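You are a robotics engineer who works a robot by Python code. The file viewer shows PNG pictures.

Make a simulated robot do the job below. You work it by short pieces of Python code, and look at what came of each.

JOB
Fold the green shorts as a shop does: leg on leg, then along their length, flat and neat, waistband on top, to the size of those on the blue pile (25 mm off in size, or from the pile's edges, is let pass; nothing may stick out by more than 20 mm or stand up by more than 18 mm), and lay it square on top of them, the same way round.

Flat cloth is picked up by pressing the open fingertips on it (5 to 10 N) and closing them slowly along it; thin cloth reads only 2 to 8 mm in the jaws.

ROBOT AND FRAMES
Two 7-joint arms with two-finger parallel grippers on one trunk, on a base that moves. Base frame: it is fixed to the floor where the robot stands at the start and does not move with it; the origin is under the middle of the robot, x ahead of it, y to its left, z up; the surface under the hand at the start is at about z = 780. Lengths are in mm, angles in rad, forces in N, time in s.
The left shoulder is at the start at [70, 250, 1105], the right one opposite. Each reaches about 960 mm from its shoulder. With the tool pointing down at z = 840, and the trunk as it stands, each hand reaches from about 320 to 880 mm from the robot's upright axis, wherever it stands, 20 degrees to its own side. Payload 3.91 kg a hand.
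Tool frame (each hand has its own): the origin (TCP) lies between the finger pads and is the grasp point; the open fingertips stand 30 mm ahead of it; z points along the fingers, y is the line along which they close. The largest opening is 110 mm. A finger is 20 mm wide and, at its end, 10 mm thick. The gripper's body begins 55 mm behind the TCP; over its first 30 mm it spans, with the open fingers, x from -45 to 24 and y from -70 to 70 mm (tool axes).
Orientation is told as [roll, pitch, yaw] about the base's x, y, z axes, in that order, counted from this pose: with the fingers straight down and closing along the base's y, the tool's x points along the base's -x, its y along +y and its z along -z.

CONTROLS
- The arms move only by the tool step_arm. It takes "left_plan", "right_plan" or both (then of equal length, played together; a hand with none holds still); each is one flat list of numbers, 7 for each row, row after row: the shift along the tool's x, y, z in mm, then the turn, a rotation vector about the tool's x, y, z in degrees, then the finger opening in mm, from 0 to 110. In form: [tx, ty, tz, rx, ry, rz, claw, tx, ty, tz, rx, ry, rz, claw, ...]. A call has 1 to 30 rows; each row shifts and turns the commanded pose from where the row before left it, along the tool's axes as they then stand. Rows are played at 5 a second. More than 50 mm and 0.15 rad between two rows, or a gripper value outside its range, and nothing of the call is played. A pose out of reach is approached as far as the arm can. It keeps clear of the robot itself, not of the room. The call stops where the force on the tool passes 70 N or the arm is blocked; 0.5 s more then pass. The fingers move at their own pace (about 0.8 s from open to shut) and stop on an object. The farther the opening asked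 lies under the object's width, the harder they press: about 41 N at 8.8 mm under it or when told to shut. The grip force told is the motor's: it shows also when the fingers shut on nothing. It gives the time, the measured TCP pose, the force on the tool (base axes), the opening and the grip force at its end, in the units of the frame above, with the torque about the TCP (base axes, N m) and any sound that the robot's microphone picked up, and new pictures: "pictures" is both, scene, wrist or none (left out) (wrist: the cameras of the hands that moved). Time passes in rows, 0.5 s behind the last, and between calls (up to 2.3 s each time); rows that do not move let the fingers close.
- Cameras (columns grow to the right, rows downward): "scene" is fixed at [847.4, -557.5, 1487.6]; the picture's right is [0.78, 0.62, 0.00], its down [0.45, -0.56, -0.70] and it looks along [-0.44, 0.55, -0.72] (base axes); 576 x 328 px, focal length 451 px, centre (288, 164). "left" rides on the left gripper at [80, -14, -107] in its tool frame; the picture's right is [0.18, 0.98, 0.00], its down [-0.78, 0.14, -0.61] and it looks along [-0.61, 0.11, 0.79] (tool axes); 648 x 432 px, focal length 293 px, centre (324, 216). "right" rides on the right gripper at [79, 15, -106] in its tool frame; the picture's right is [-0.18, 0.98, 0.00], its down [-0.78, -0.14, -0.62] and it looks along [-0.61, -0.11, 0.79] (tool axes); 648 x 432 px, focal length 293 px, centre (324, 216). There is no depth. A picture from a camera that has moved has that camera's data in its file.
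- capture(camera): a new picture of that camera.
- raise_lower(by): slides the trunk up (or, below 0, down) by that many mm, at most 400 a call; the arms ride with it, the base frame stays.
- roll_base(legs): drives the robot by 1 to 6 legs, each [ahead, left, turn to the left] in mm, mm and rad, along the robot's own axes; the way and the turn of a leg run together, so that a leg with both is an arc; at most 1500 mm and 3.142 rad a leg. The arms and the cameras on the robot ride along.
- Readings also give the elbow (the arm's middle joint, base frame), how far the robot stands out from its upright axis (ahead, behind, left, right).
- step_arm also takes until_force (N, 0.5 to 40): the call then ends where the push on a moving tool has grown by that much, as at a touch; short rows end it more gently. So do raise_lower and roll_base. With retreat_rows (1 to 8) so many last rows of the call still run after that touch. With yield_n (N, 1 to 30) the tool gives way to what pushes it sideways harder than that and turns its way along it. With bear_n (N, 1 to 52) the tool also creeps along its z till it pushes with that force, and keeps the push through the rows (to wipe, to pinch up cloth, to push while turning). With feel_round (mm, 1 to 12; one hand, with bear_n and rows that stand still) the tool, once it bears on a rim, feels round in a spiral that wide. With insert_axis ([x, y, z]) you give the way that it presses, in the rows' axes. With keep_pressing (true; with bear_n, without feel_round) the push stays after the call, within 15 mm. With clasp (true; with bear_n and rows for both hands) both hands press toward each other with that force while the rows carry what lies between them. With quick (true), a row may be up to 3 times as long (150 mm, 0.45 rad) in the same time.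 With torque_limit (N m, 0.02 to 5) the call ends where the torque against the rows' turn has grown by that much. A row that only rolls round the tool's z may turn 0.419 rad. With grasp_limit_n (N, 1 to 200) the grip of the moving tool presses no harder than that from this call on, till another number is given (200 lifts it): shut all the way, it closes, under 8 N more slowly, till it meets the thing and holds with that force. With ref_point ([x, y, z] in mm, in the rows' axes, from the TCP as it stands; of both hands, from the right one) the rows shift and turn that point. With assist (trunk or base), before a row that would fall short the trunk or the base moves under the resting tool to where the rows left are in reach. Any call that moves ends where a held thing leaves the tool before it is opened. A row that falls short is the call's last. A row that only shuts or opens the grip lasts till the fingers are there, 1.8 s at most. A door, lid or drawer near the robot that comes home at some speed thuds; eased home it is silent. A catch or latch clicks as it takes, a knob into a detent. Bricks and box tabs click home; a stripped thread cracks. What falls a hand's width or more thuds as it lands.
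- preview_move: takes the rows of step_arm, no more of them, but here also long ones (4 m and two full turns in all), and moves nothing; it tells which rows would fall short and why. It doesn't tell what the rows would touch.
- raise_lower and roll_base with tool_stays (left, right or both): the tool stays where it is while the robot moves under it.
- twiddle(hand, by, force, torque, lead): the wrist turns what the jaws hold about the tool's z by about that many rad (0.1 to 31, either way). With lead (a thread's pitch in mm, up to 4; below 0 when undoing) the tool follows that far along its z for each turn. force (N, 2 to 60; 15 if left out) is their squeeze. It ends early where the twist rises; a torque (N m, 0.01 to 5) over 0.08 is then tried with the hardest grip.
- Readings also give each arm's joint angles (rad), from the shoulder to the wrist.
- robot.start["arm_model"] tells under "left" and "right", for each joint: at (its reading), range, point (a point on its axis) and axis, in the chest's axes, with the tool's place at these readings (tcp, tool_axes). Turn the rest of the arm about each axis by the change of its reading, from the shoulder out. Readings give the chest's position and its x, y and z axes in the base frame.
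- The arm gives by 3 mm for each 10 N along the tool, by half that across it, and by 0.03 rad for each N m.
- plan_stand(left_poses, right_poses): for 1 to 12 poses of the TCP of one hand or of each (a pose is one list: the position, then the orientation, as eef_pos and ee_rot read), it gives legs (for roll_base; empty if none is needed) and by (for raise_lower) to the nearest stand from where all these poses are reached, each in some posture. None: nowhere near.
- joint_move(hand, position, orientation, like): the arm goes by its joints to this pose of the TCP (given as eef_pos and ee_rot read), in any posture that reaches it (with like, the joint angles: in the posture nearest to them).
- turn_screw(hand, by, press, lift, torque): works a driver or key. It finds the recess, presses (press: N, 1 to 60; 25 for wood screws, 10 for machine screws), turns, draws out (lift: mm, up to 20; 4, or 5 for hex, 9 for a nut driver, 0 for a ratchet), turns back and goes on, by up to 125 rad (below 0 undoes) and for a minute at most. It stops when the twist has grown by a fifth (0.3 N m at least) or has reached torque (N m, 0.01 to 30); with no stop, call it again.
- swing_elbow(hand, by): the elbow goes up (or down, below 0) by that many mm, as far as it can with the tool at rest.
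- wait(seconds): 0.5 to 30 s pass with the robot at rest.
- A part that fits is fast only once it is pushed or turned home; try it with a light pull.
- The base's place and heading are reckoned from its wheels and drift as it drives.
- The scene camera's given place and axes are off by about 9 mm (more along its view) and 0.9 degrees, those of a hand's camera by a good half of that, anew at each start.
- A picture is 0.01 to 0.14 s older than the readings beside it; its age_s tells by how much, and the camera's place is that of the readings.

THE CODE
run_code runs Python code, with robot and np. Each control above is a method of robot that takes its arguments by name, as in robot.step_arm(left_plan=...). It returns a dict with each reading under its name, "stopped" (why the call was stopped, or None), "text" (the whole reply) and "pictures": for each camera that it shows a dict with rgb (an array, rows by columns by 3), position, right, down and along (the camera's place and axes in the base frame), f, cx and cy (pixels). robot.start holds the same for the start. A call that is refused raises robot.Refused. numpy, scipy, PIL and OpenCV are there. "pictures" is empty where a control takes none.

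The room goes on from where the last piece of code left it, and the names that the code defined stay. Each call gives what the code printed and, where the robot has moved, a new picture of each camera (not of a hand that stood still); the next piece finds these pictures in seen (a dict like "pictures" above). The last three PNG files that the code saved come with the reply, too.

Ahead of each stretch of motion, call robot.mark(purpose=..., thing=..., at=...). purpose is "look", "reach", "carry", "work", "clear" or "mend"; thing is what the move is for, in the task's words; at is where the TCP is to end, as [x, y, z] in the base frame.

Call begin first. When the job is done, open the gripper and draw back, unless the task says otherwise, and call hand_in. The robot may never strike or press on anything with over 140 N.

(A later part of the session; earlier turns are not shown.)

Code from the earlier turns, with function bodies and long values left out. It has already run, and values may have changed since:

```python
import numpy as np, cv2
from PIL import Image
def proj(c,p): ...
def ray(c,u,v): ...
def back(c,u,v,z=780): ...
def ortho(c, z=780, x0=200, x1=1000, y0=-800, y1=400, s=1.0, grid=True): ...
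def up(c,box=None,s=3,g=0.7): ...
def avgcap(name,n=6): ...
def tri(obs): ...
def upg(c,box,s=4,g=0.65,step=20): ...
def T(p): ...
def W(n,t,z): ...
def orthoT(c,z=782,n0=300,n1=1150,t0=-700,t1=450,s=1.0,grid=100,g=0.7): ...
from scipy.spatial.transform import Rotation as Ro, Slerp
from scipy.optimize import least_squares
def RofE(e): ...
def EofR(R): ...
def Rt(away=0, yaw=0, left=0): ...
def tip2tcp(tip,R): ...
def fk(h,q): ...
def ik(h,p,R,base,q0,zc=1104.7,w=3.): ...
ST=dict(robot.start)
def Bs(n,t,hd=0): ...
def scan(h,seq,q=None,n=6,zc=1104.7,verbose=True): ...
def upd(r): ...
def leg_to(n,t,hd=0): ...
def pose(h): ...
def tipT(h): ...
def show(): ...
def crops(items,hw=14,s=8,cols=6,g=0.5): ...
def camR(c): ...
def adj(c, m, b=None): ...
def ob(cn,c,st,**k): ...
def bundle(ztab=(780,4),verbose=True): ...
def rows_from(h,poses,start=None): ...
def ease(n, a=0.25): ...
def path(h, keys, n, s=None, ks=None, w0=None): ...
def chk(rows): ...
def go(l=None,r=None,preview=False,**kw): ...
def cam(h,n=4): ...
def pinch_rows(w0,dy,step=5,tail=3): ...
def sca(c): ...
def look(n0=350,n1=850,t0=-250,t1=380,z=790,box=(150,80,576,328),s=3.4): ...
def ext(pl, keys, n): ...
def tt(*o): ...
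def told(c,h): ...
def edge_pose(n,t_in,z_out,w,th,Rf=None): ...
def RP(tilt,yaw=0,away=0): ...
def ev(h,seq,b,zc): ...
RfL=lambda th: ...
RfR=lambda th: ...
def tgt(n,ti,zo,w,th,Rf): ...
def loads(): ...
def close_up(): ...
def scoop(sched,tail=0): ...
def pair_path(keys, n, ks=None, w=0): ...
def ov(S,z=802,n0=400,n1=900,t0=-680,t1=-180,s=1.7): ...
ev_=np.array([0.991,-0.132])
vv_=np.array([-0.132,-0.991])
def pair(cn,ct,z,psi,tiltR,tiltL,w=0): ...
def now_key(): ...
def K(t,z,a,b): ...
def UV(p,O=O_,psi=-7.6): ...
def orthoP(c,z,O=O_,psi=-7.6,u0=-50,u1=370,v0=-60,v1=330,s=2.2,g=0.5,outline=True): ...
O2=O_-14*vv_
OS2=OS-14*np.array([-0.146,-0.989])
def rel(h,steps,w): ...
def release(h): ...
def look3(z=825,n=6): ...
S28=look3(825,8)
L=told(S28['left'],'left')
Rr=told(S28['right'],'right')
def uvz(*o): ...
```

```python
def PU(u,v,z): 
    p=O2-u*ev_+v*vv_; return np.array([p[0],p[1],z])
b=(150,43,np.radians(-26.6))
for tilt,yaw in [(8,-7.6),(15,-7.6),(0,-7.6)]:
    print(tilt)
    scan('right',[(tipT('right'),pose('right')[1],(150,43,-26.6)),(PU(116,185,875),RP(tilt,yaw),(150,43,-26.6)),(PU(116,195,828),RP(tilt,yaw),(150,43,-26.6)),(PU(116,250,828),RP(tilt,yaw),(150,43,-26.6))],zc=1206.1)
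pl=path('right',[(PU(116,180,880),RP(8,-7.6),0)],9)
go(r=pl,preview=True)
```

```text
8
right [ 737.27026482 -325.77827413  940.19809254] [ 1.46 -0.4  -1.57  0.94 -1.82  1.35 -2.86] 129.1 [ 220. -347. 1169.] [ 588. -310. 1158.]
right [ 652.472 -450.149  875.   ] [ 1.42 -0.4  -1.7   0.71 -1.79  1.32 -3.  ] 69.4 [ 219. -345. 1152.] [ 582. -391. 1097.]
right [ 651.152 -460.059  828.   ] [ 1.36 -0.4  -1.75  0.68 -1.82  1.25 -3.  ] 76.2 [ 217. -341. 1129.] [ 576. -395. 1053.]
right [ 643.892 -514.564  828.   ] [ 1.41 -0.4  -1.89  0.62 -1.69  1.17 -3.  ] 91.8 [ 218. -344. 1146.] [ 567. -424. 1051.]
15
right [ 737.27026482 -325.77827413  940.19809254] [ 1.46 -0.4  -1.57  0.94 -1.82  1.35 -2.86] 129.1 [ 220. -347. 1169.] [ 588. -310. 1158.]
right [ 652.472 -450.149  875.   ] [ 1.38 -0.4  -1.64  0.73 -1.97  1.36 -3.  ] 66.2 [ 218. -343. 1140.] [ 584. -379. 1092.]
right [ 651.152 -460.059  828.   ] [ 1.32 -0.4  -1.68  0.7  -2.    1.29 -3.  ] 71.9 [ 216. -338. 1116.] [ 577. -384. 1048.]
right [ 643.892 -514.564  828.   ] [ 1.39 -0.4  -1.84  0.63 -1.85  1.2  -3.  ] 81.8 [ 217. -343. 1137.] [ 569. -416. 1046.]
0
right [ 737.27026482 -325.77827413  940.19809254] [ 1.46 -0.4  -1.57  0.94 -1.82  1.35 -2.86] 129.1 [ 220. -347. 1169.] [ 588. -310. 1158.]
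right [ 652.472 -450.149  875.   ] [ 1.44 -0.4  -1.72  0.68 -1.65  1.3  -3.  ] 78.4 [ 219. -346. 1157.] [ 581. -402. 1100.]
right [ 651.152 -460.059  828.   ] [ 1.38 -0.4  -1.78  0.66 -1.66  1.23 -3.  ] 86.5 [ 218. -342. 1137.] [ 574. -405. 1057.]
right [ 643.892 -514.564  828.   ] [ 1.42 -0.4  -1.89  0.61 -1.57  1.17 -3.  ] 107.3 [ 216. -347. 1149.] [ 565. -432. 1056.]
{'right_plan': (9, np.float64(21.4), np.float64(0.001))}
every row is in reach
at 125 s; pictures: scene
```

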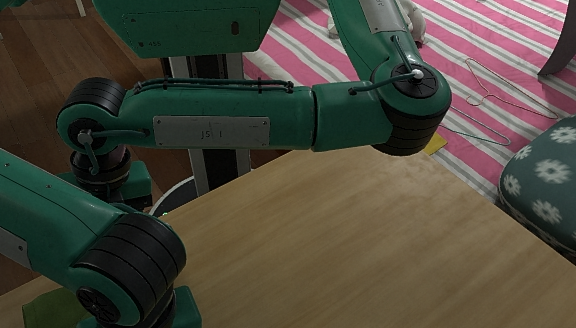

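```python
bb=W(150,43,0); b=(bb[0],bb[1],np.radians(-26.6-15.6))
for tilt,yaw in [(8,-7.6),(15,-7.6),(8,-52),(8,-97)]:
    print(tilt,yaw)
    def RY(tilt,yaw): return Ro.from_euler('z',np.radians(-7.6)).as_matrix()@Rt(0,yaw+7.6,-tilt)
    scan('right',[(tipT('right'),pose('right')[1],b),(PU(116,185,875),RY(tilt,yaw),b),(PU(116,195,828),RY(tilt,yaw),b),(PU(116,250,828),RY(tilt,yaw),b)],zc=1206.1)
```

```text
8 -7.6
right [ 737.27026482 -325.77827413  940.19809254] [ 1.59  0.26 -1.74  1.26 -1.62  1.51 -2.47] 0.0 [ 415. -464. 1211.] [ 740. -295. 1158.]
right [ 652.472 -450.149  875.   ] [ 1.52  0.57 -1.8   1.45 -1.7   1.39 -2.56] 0.0 [ 322. -548. 1187.] [ 657. -420. 1093.]
right [ 651.152 -460.059  828.   ] [ 1.46  0.56 -1.82  1.4  -1.74  1.32 -2.58] 0.0 [ 323. -545. 1164.] [ 655. -430. 1046.]
right [ 643.892 -514.564  828.   ] [ 1.46  0.62 -1.82  1.33 -1.72  1.3  -2.7 ] 0.0 [ 305. -557. 1165.] [ 648. -484. 1046.]
15 -7.6
right [ 737.27026482 -325.77827413  940.19809254] [ 1.59  0.26 -1.74  1.26 -1.62  1.51 -2.47] 0.0 [ 415. -464. 1211.] [ 740. -295. 1158.]
right [ 652.472 -450.149  875.   ] [ 1.55  0.53 -1.86  1.47 -1.77  1.43 -2.49] 0.0 [ 336. -538. 1195.] [ 660. -394. 1087.]
right [ 651.152 -460.059  828.   ] [ 1.48  0.52 -1.88  1.42 -1.81  1.36 -2.5 ] 0.0 [ 338. -535. 1171.] [ 659. -404. 1040.]
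right [ 643.892 -514.564  828.   ] [ 1.49  0.58 -1.88  1.36 -1.8   1.33 -2.61] 0.0 [ 318. -550. 1173.] [ 651. -458. 1040.]
8 -52
right [ 737.27026482 -325.77827413  940.19809254] [ 1.59  0.26 -1.74  1.26 -1.62  1.51 -2.47] 0.0 [ 415. -464. 1211.] [ 740. -295. 1158.]
right [ 652.472 -450.149  875.   ] [ 1.51  0.57 -1.78  1.45 -1.71  1.4  -1.79] 0.0 [ 321. -548. 1183.] [ 657. -420. 1093.]
right [ 651.152 -460.059  828.   ] [ 1.44  0.56 -1.8   1.4  -1.75  1.33 -1.81] 0.0 [ 322. -545. 1160.] [ 655. -430. 1046.]
right [ 643.892 -514.564  828.   ] [ 1.44  0.62 -1.8   1.33 -1.73  1.31 -1.93] 0.0 [ 303. -557. 1161.] [ 648. -484. 1046.]
8 -97
right [ 737.27026482 -325.77827413  940.19809254] [ 1.59  0.26 -1.74  1.26 -1.62  1.51 -2.47] 0.0 [ 415. -464. 1211.] [ 740. -295. 1158.]
right [ 652.472 -450.149  875.   ] [ 1.49  0.58 -1.75  1.45 -1.73  1.42 -1.  ] 0.0 [ 320. -549. 1177.] [ 657. -420. 1093.]
right [ 651.152 -460.059  828.   ] [ 1.43  0.57 -1.77  1.4  -1.77  1.35 -1.03] 0.0 [ 321. -545. 1155.] [ 655. -430. 1046.]
right [ 643.892 -514.564  828.   ] [ 1.43  0.62 -1.77  1.33 -1.75  1.33 -1.15] 0.0 [ 302. -557. 1156.] [ 648. -484. 1046.]
at 125 s; pictures: none, as the robot has not moved
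```

```python
pl=path('right',[(PU(116,178,878),RY(16,-7.6),16)],9)
robot.mark(purpose='reach',thing='waistband of the green shorts',at=[float(x) for x in pl[-1][0]])
r=go(r=pl)
S29=look3(825,8)
```

```text
{'right_plan': (9, np.float64(20.9), np.float64(0.019))}
t 127.2 stopped None base [150.  43.] -26.6 chest z 1206.1
left tip [ 535.1 -300.6  939.1] rot [-11.7  -5.4  -6.4] F [ 0.1  0.1 -0.3] w 60.8 g 0.0 elbow [ 685.   78. 1132.] q [ 1.38  0.1  -1.51  1.74  1.22 -1.5   1.98]
right tip [ 653.  -442.8  876.9] rot [-15.7   0.2  -7.9] F [-0.1  0.5  0.2] w 15.2 g 0.1 elbow [ 336. -532. 1197.] q [ 1.56  0.52 -1.85  1.48 -1.78  1.45 -2.46]
["right joints allow a turn about the tool's z of: [5.585, -0.524]"]
at 127 s; pictures: scene, right, b.png, a.png, c.png
```

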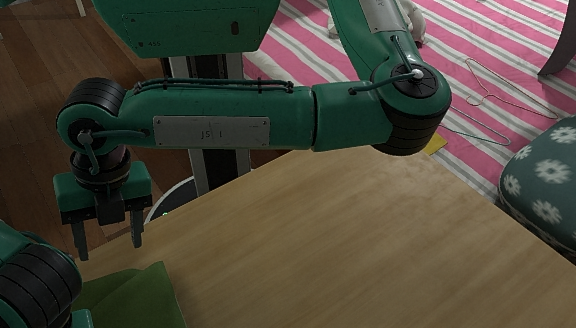

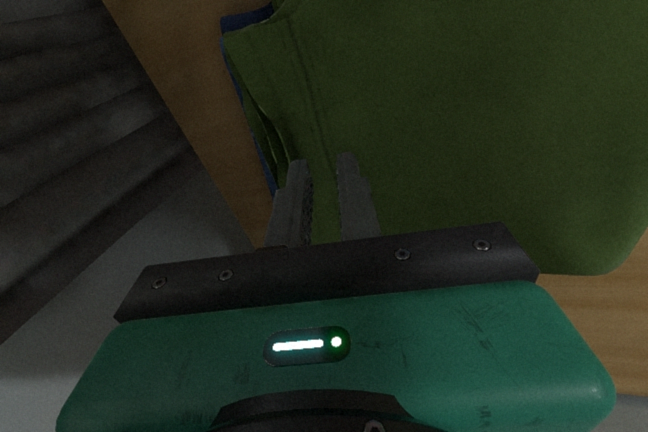

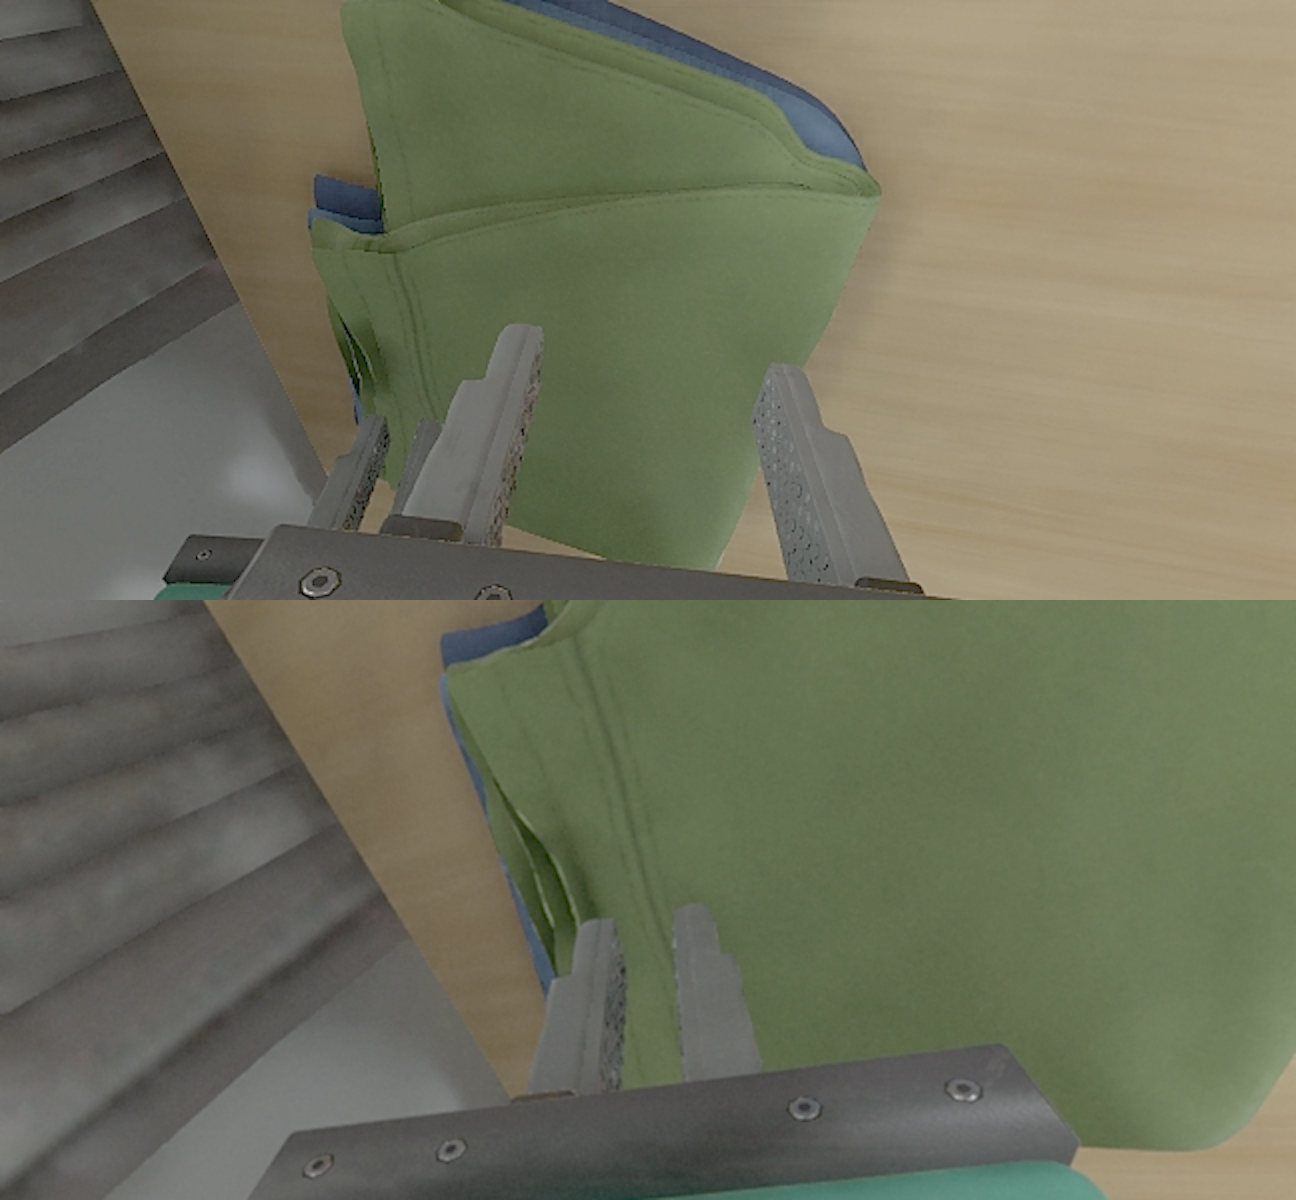

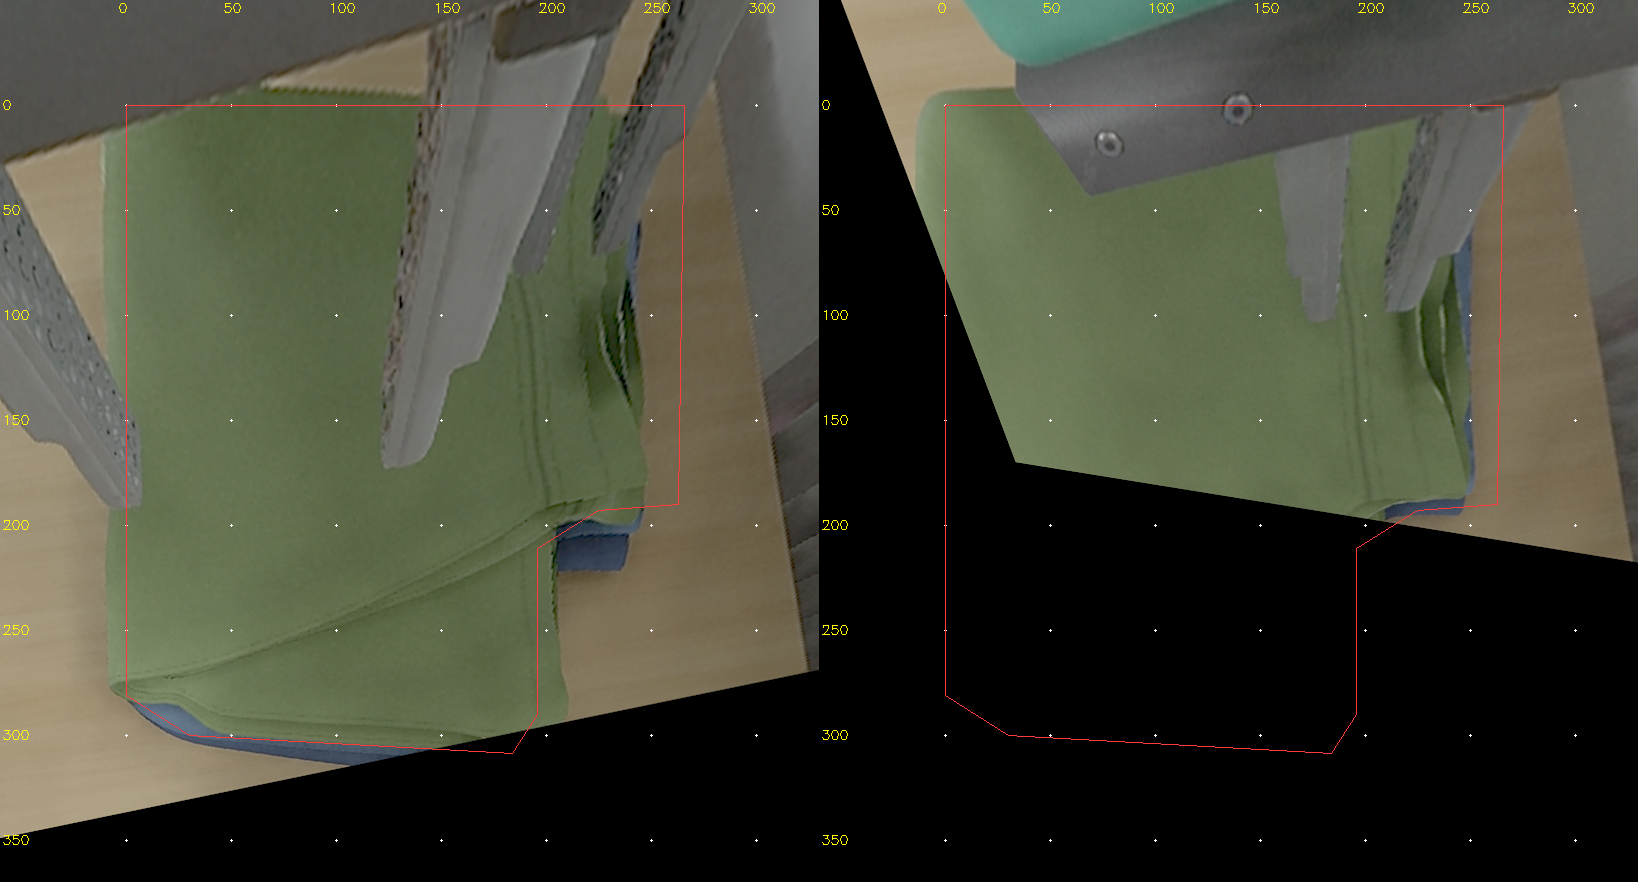

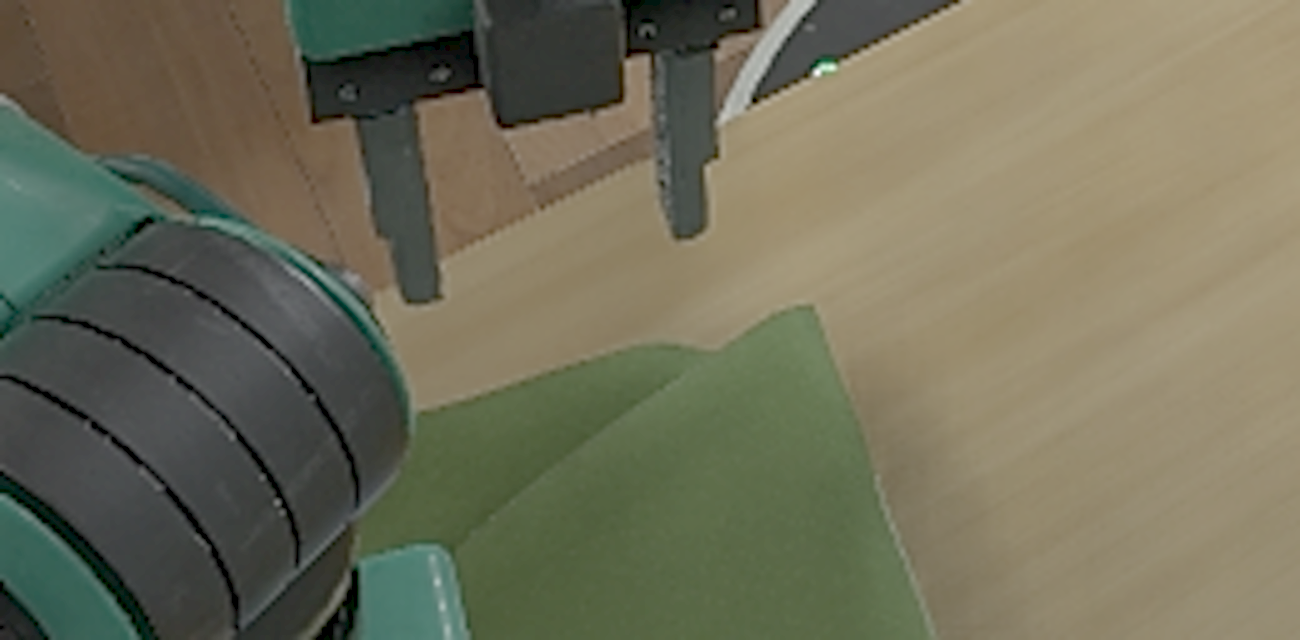

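```python
R2=told(S29['right'],'right'); print(UV(T(np.array(R2['position'])),O2))
rows=[]
for c in (Rr,R2,L):
    t=[]
    for z in (815,825,835):
        im=orthoP(c,z,O2,u0=70,u1=170,v0=170,v1=270,s=5,g=0.45,outline=False).astype(float)
        im=np.clip((im-35)*2.2,0,255).astype(np.uint8)
        for v in range(180,270,10): cv2.line(im,((v-170)*5,240),((v-170)*5,250),(255,0,0),1)
        t.append(im)
    rows.append(np.hstack(t))
Image.fromarray(np.vstack(rows)).save('a.png')
Image.fromarray(upg(R2,(200,0,360,220),6,0.45,10)).save('b.png')
```

```text
[ 196.  125. 1016.]
at 127 s; pictures: a.png, b.png
```

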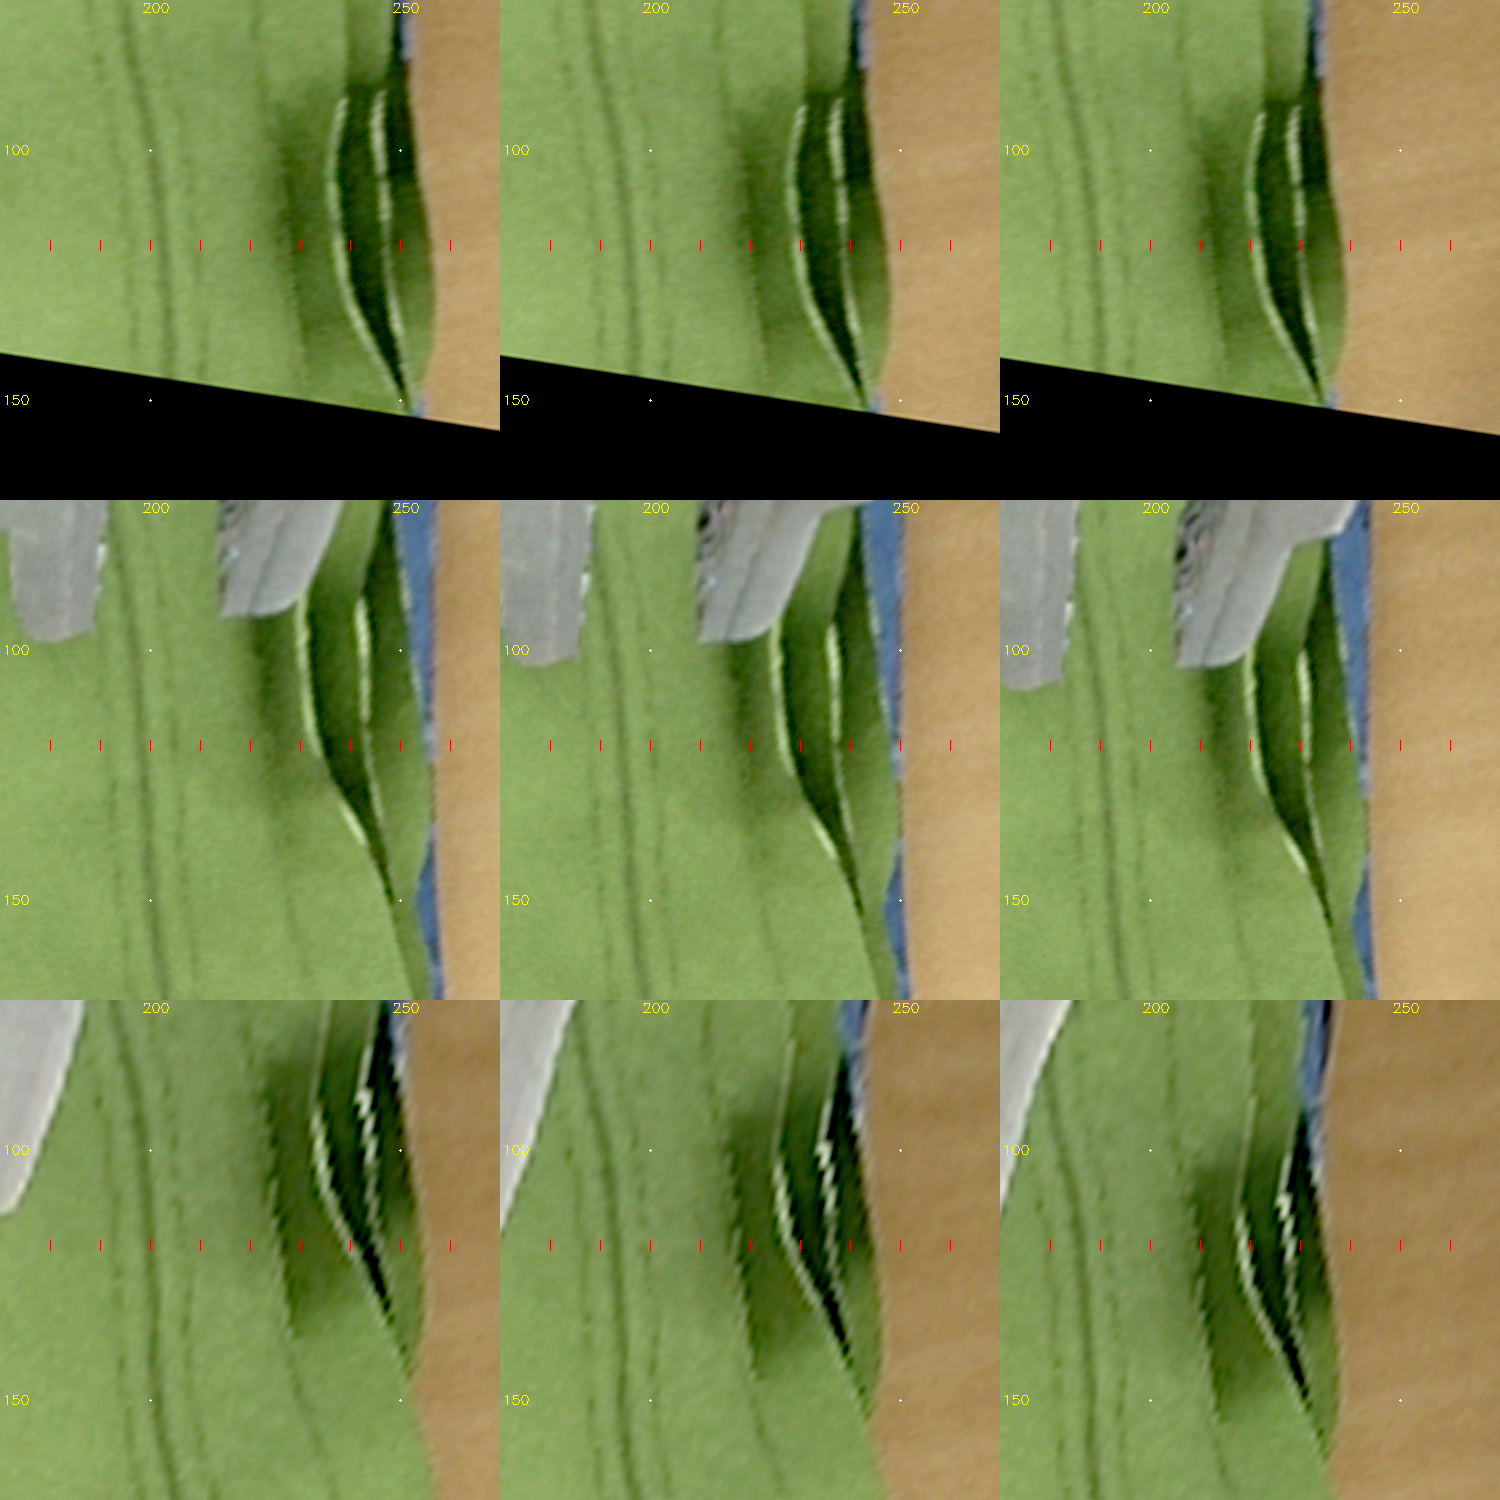

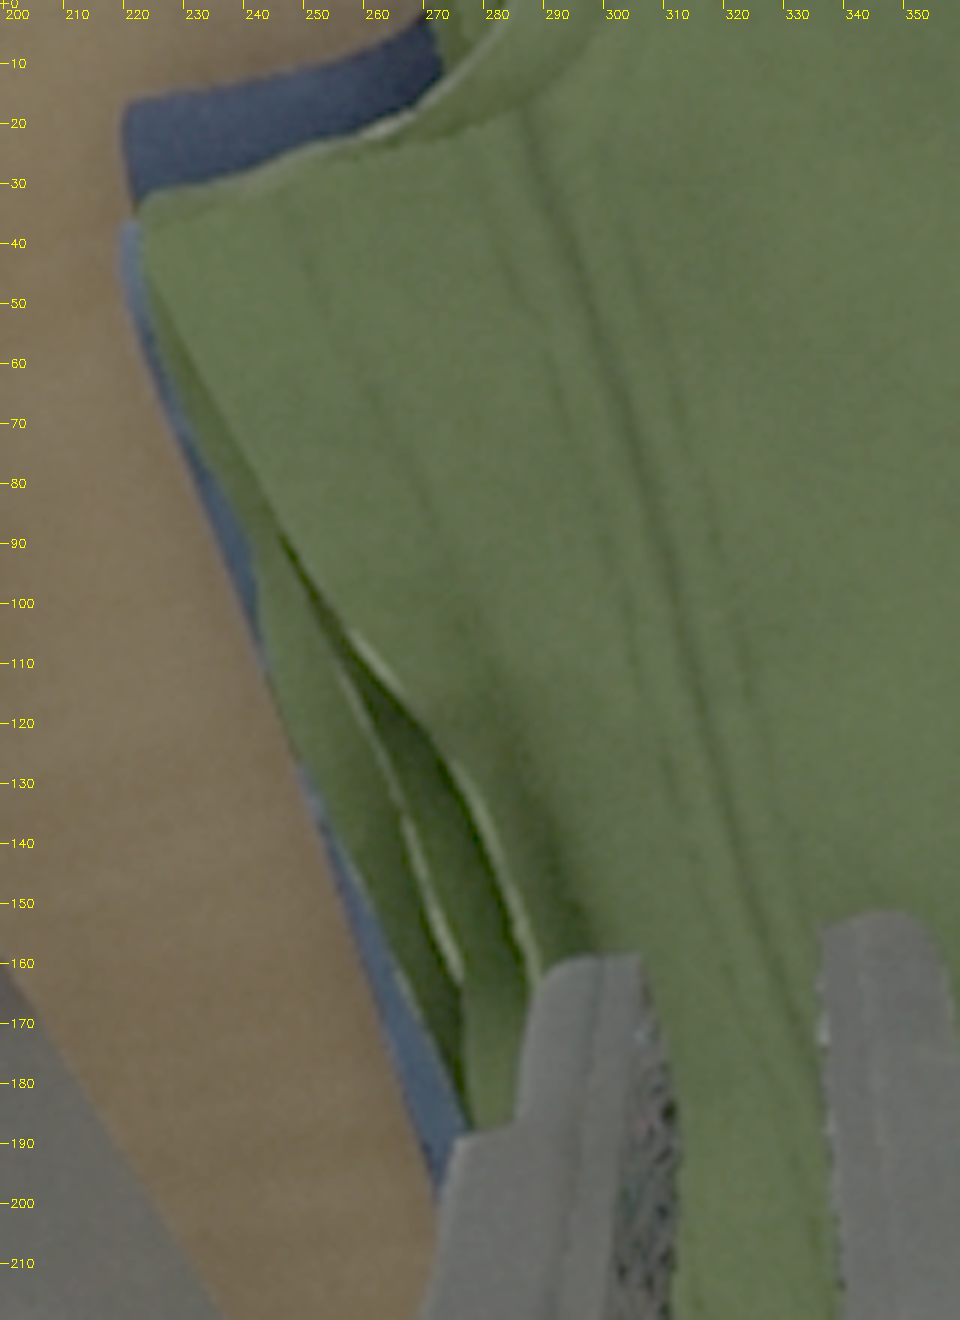

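```python
def gmask(c):
    im=cv2.GaussianBlur(c['rgb'].astype(np.float32),(0,0),0.6); return (im[...,1]-im[...,0])/(im.sum(-1)+1)
def sil(c,z,line,rng,O=O2,thr=0.0):
    # first green sample going along rng; line=('u',u) or ('v',v)
    g=gmask(c); xs=np.arange(rng[0],rng[1],0.25*np.sign(rng[1]-rng[0]))
    pts=np.array([W(*(np.r_[O-(line[1] if line[0]=='u' else x)*ev_+(x if line[0]=='u' else line[1])*vv_,z])) for x in xs])
    uv=proj(c,pts).astype(np.float32); s=cv2.remap(g,uv[None,:,0],uv[None,:,1],cv2.INTER_LINEAR,borderValue=-9)[0]
    if s[0]<-1 or s[0]>-0.02: return np.nan
    i=np.argmax(s>thr); return xs[i] if s[i]>thr else np.nan
for v in (0,10,20,30,50,70,90,120,150,180,210):
    print('far edge v',v,[sil(c,825,('v',v),(-25,30)) for c in (Rr,R2,L)])
for u in (5,10,20,40,60,80,100,150,200,250,270):
    print('fold u',u,[sil(c,825,('u',u),(-25,30)) for c in (Rr,R2,L)])
Image.fromarray(np.vstack([np.hstack([np.clip((orthoP(c,z,O2,u0=-30,u1=70,v0=-30,v1=70,s=4,g=0.45,outline=False).astype(float)-60)*2,0,255).astype(np.uint8) for z in (820,828,836,844)]) for c in (Rr,R2)])).save('a.png')
Image.fromarray(np.hstack([up(R2,(500,140,648,300),5,0.45),up(Rr,(300,30,448,190),5,0.45)])).save('b.png')
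```

```text
far edge v 0 [nan, np.float64(-6.0), nan]
far edge v 10 [nan, np.float64(-7.0), nan]
far edge v 20 [nan, np.float64(-7.5), nan]
far edge v 30 [np.float64(3.5), nan, nan]
far edge v 50 [np.float64(2.0), nan, np.float64(-7.75)]
far edge v 70 [np.float64(0.5), nan, nan]
far edge v 90 [np.float64(0.25), nan, np.float64(-7.0)]
far edge v 120 [np.float64(0.25), nan, np.float64(-6.25)]
far edge v 150 [nan, nan, nan]
far edge v 180 [np.float64(0.25), nan, np.float64(-16.0)]
far edge v 210 [np.float64(-1.25), nan, nan]
fold u 5 [np.float64(-8.25), np.float64(-12.25), np.float64(9.75)]
fold u 10 [np.float64(-8.75), np.float64(-13.25), np.float64(-5.25)]
fold u 20 [np.float64(-9.75), nan, np.float64(-11.5)]
fold u 40 [np.float64(-8.75), nan, np.float64(-10.75)]
fold u 60 [np.float64(-9.25), nan, np.float64(-11.25)]
fold u 80 [np.float64(-9.25), nan, np.float64(-11.0)]
fold u 100 [np.float64(-8.75), nan, nan]
fold u 150 [nan, nan, nan]
fold u 200 [nan, nan, np.float64(-9.0)]
fold u 250 [nan, nan, np.float64(-9.25)]
fold u 270 [nan, nan, np.float64(-9.25)]
at 127 s; pictures: a.png, b.png
```

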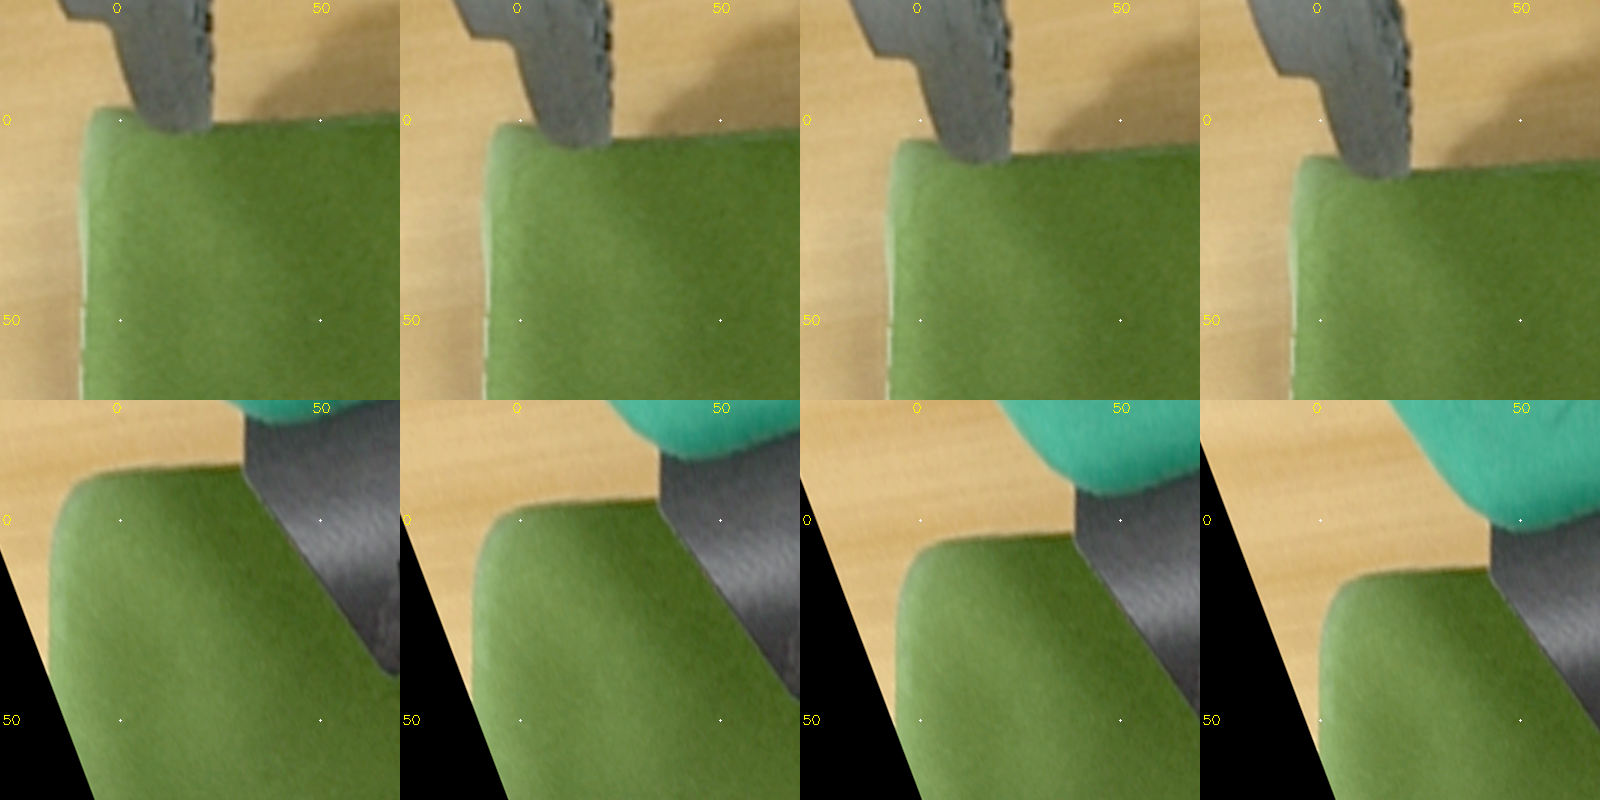

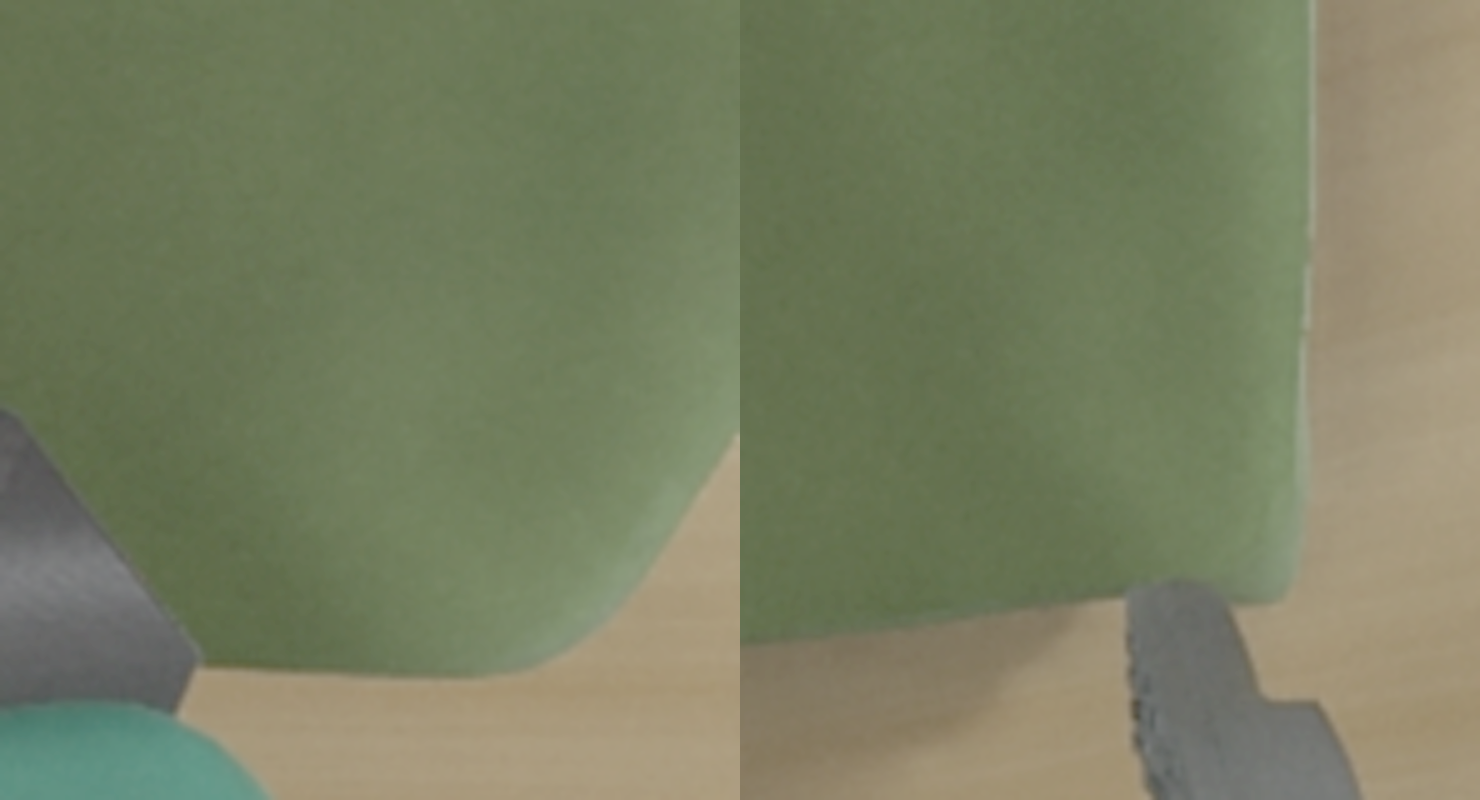

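```python
print(O2,OS2)
Sc=sca(S29['scene'])
# left fingertips as a tie between the frames
p,R=pose('left'); w=ST['left_width']
for sgn in (1,-1):
    tip=p+30*R[:,2]+sgn*(w/2+5)*R[:,1]; print(T(tip).round(0),proj(Sc,tip[None]).round(1),proj(L,tip[None]).round(1))
Image.fromarray(upg(Sc,(60,220,200,328),9,0.5,10)).save('a.png')
Image.fromarray(upg(L,(340,20,470,150),8,0.5,10)).save('b.png')
```

```text
[ 791.848 -282.126] [ 796.044 -290.154]
[ 540. -266.  932.] [[139.  239.7]] [[387.5 196. ]]
[ 531. -335.  946.] [[ 87.1 252.9]] [[260.3 176.2]]
at 127 s; pictures: a.png, b.png
```

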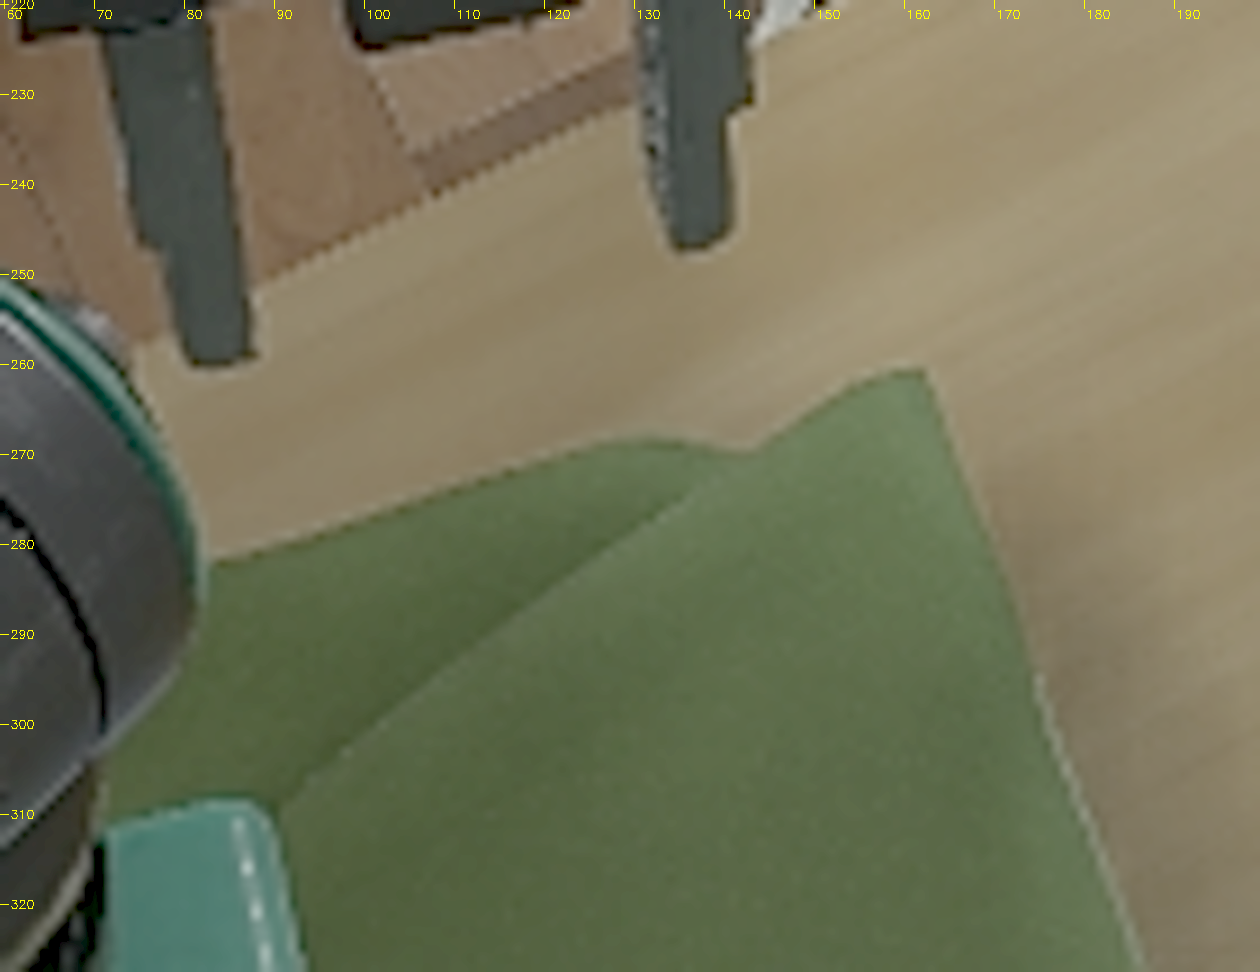

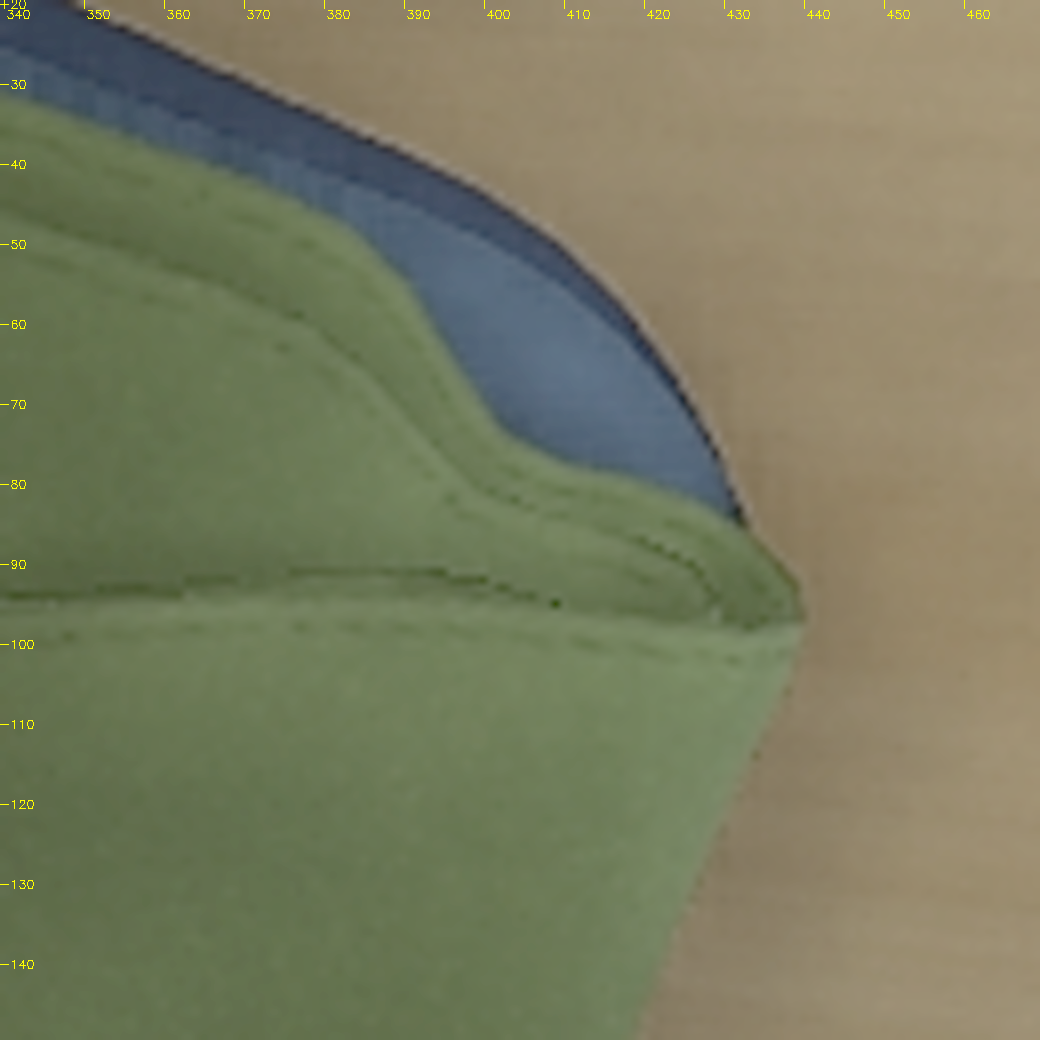

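```python
Sc2=dict(Sc); 
# shift the camera so the fingertips fit
tips=[p+30*R[:,2]+sgn*(w/2+5)*R[:,1] for sgn in (1,-1)]; obs=np.array([[136.5,246],[83,259]])
def f(x):
    c=dict(Sc); c['position']=np.array(Sc['position'])+W(x[0],x[1],0); return (proj(c,np.array(tips))-obs).ravel()
s=least_squares(f,[0,0]); print(s.x,s.fun.round(1)); Sc2['position']=np.array(Sc['position'])+W(s.x[0],s.x[1],0)
print('corner',uvz((Sc2,162.5,261.5),(L,440,96)))
Image.fromarray(np.vstack([np.hstack([np.clip((orthoP(c,z,O2,u0=190,u1=330,v0=-30,v1=110,s=3,g=0.45,outline=False).astype(float)-60)*2,0,255).astype(np.uint8) for z in (815,822,829,836)]) for c in (L,Sc2)])).save('a.png')
```

```text
[-7.38351951  7.47696467] [-0.4 -0.4  0.4  0.4]
corner (array([279.,  -8., 830.]), [[-0.8, 0.5], [2.1, 0.2]])
at 127 s; pictures: a.png
```

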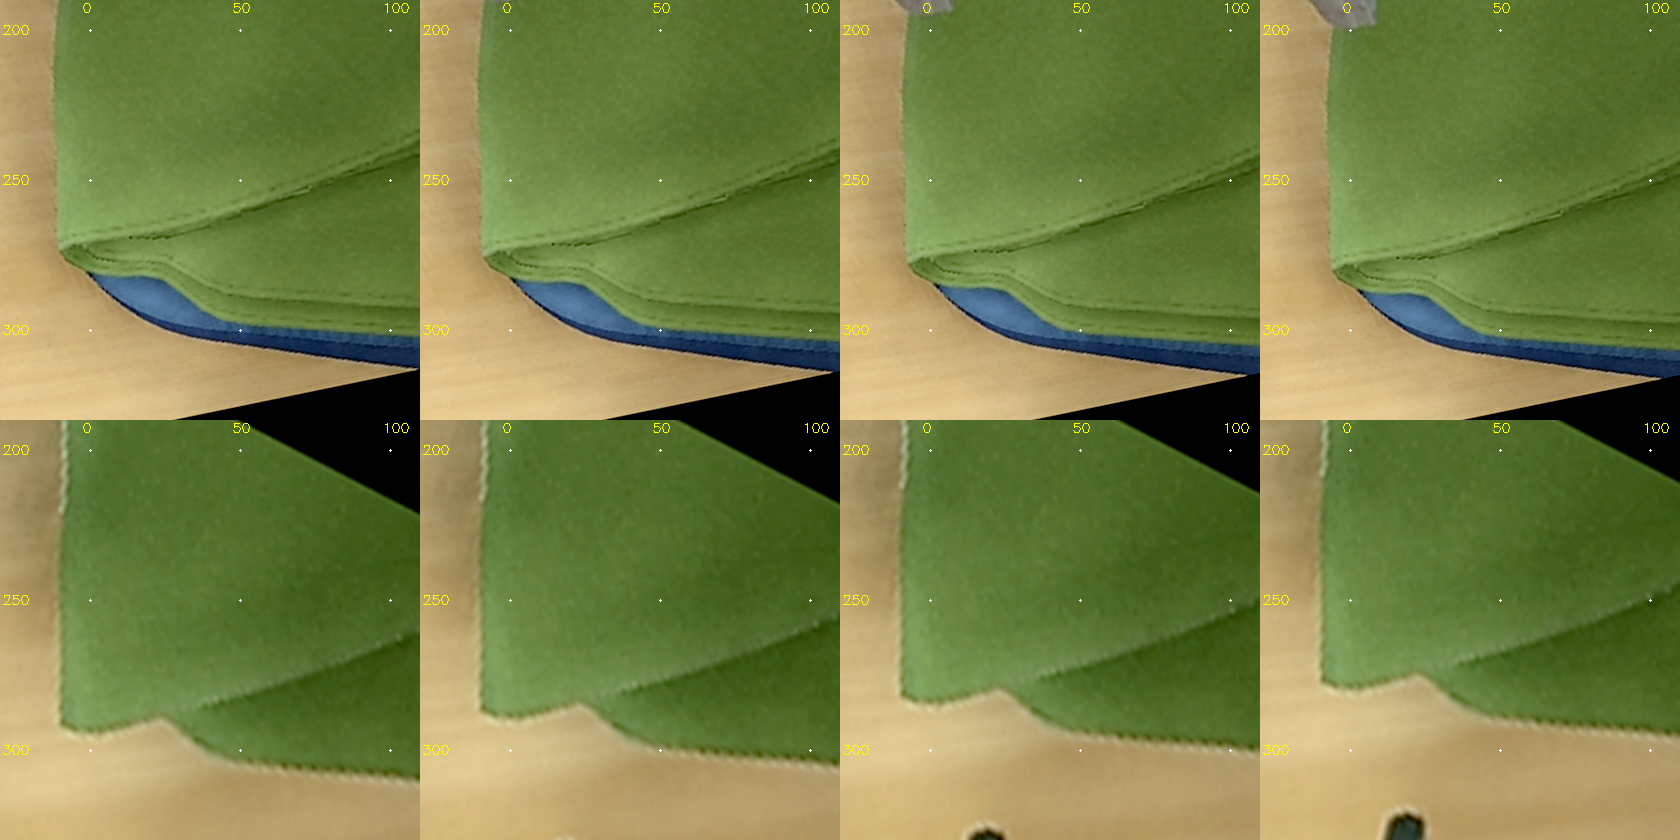

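```python
RS=RY(16,-97.6)
pr=path('right',[(PU(110,184,850),RS,20)],9,w0=16)
pr=path('right',[(PU(111,180,856),RS,20),(PU(110,192,835),RS,20),(PU(110,212,832.5),RS,20),(PU(110,238,828.5),RS,20)],22,w0=16,ks=[0,0.45,0.66,0.8,1],s=np.linspace(0,1,23)[1:])
pl=path('left',[((530,-100,895),RP(35,-7.6,3),60.8)],14); pl+= [pl[-1]]*8
go(pl,pr,preview=True)
scan('left',[(tipT('left'),pose('left')[1],b),((530,-100,895),RP(35,-7.6,3),b)],zc=1206.1)
for p_,R_,w_ in pr: print(UV(T(p_+30*R_[:,2]),O2),end='')
```

```text
{'left_plan': (22, np.float64(18.9), np.float64(0.036)), 'right_plan': (22, np.float64(7.3), np.float64(0.158))}
every row is in reach
left [ 535.13911414 -300.63309693  939.05177425] [ 1.37  0.1  -1.51  1.74  1.22 -1.49  1.97] 0.0 [ 686.   76. 1131.] [ 520. -254. 1154.]
left (530, -100, 895) [ 1.09  0.82 -1.53  2.39  0.86 -1.04  1.97] 0.0 [ 679.  368. 1075.] [ 535.   26. 1075.]
[115. 178. 876.][115. 178. 875.][114. 178. 874.][113. 178. 872.][113. 178. 870.][112. 178. 867.][112. 179. 864.][111. 179. 862.][111. 179. 859.][111. 180. 856.][111. 181. 851.][111. 184. 846.][110. 187. 840.][110. 190. 836.][110. 194. 834.][110. 201. 834.][110. 208. 833.][110. 214. 832.][110. 221. 831.][110. 227. 830.][110. 232. 829.][110. 238. 828.]
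at 127 s; pictures: scene
```

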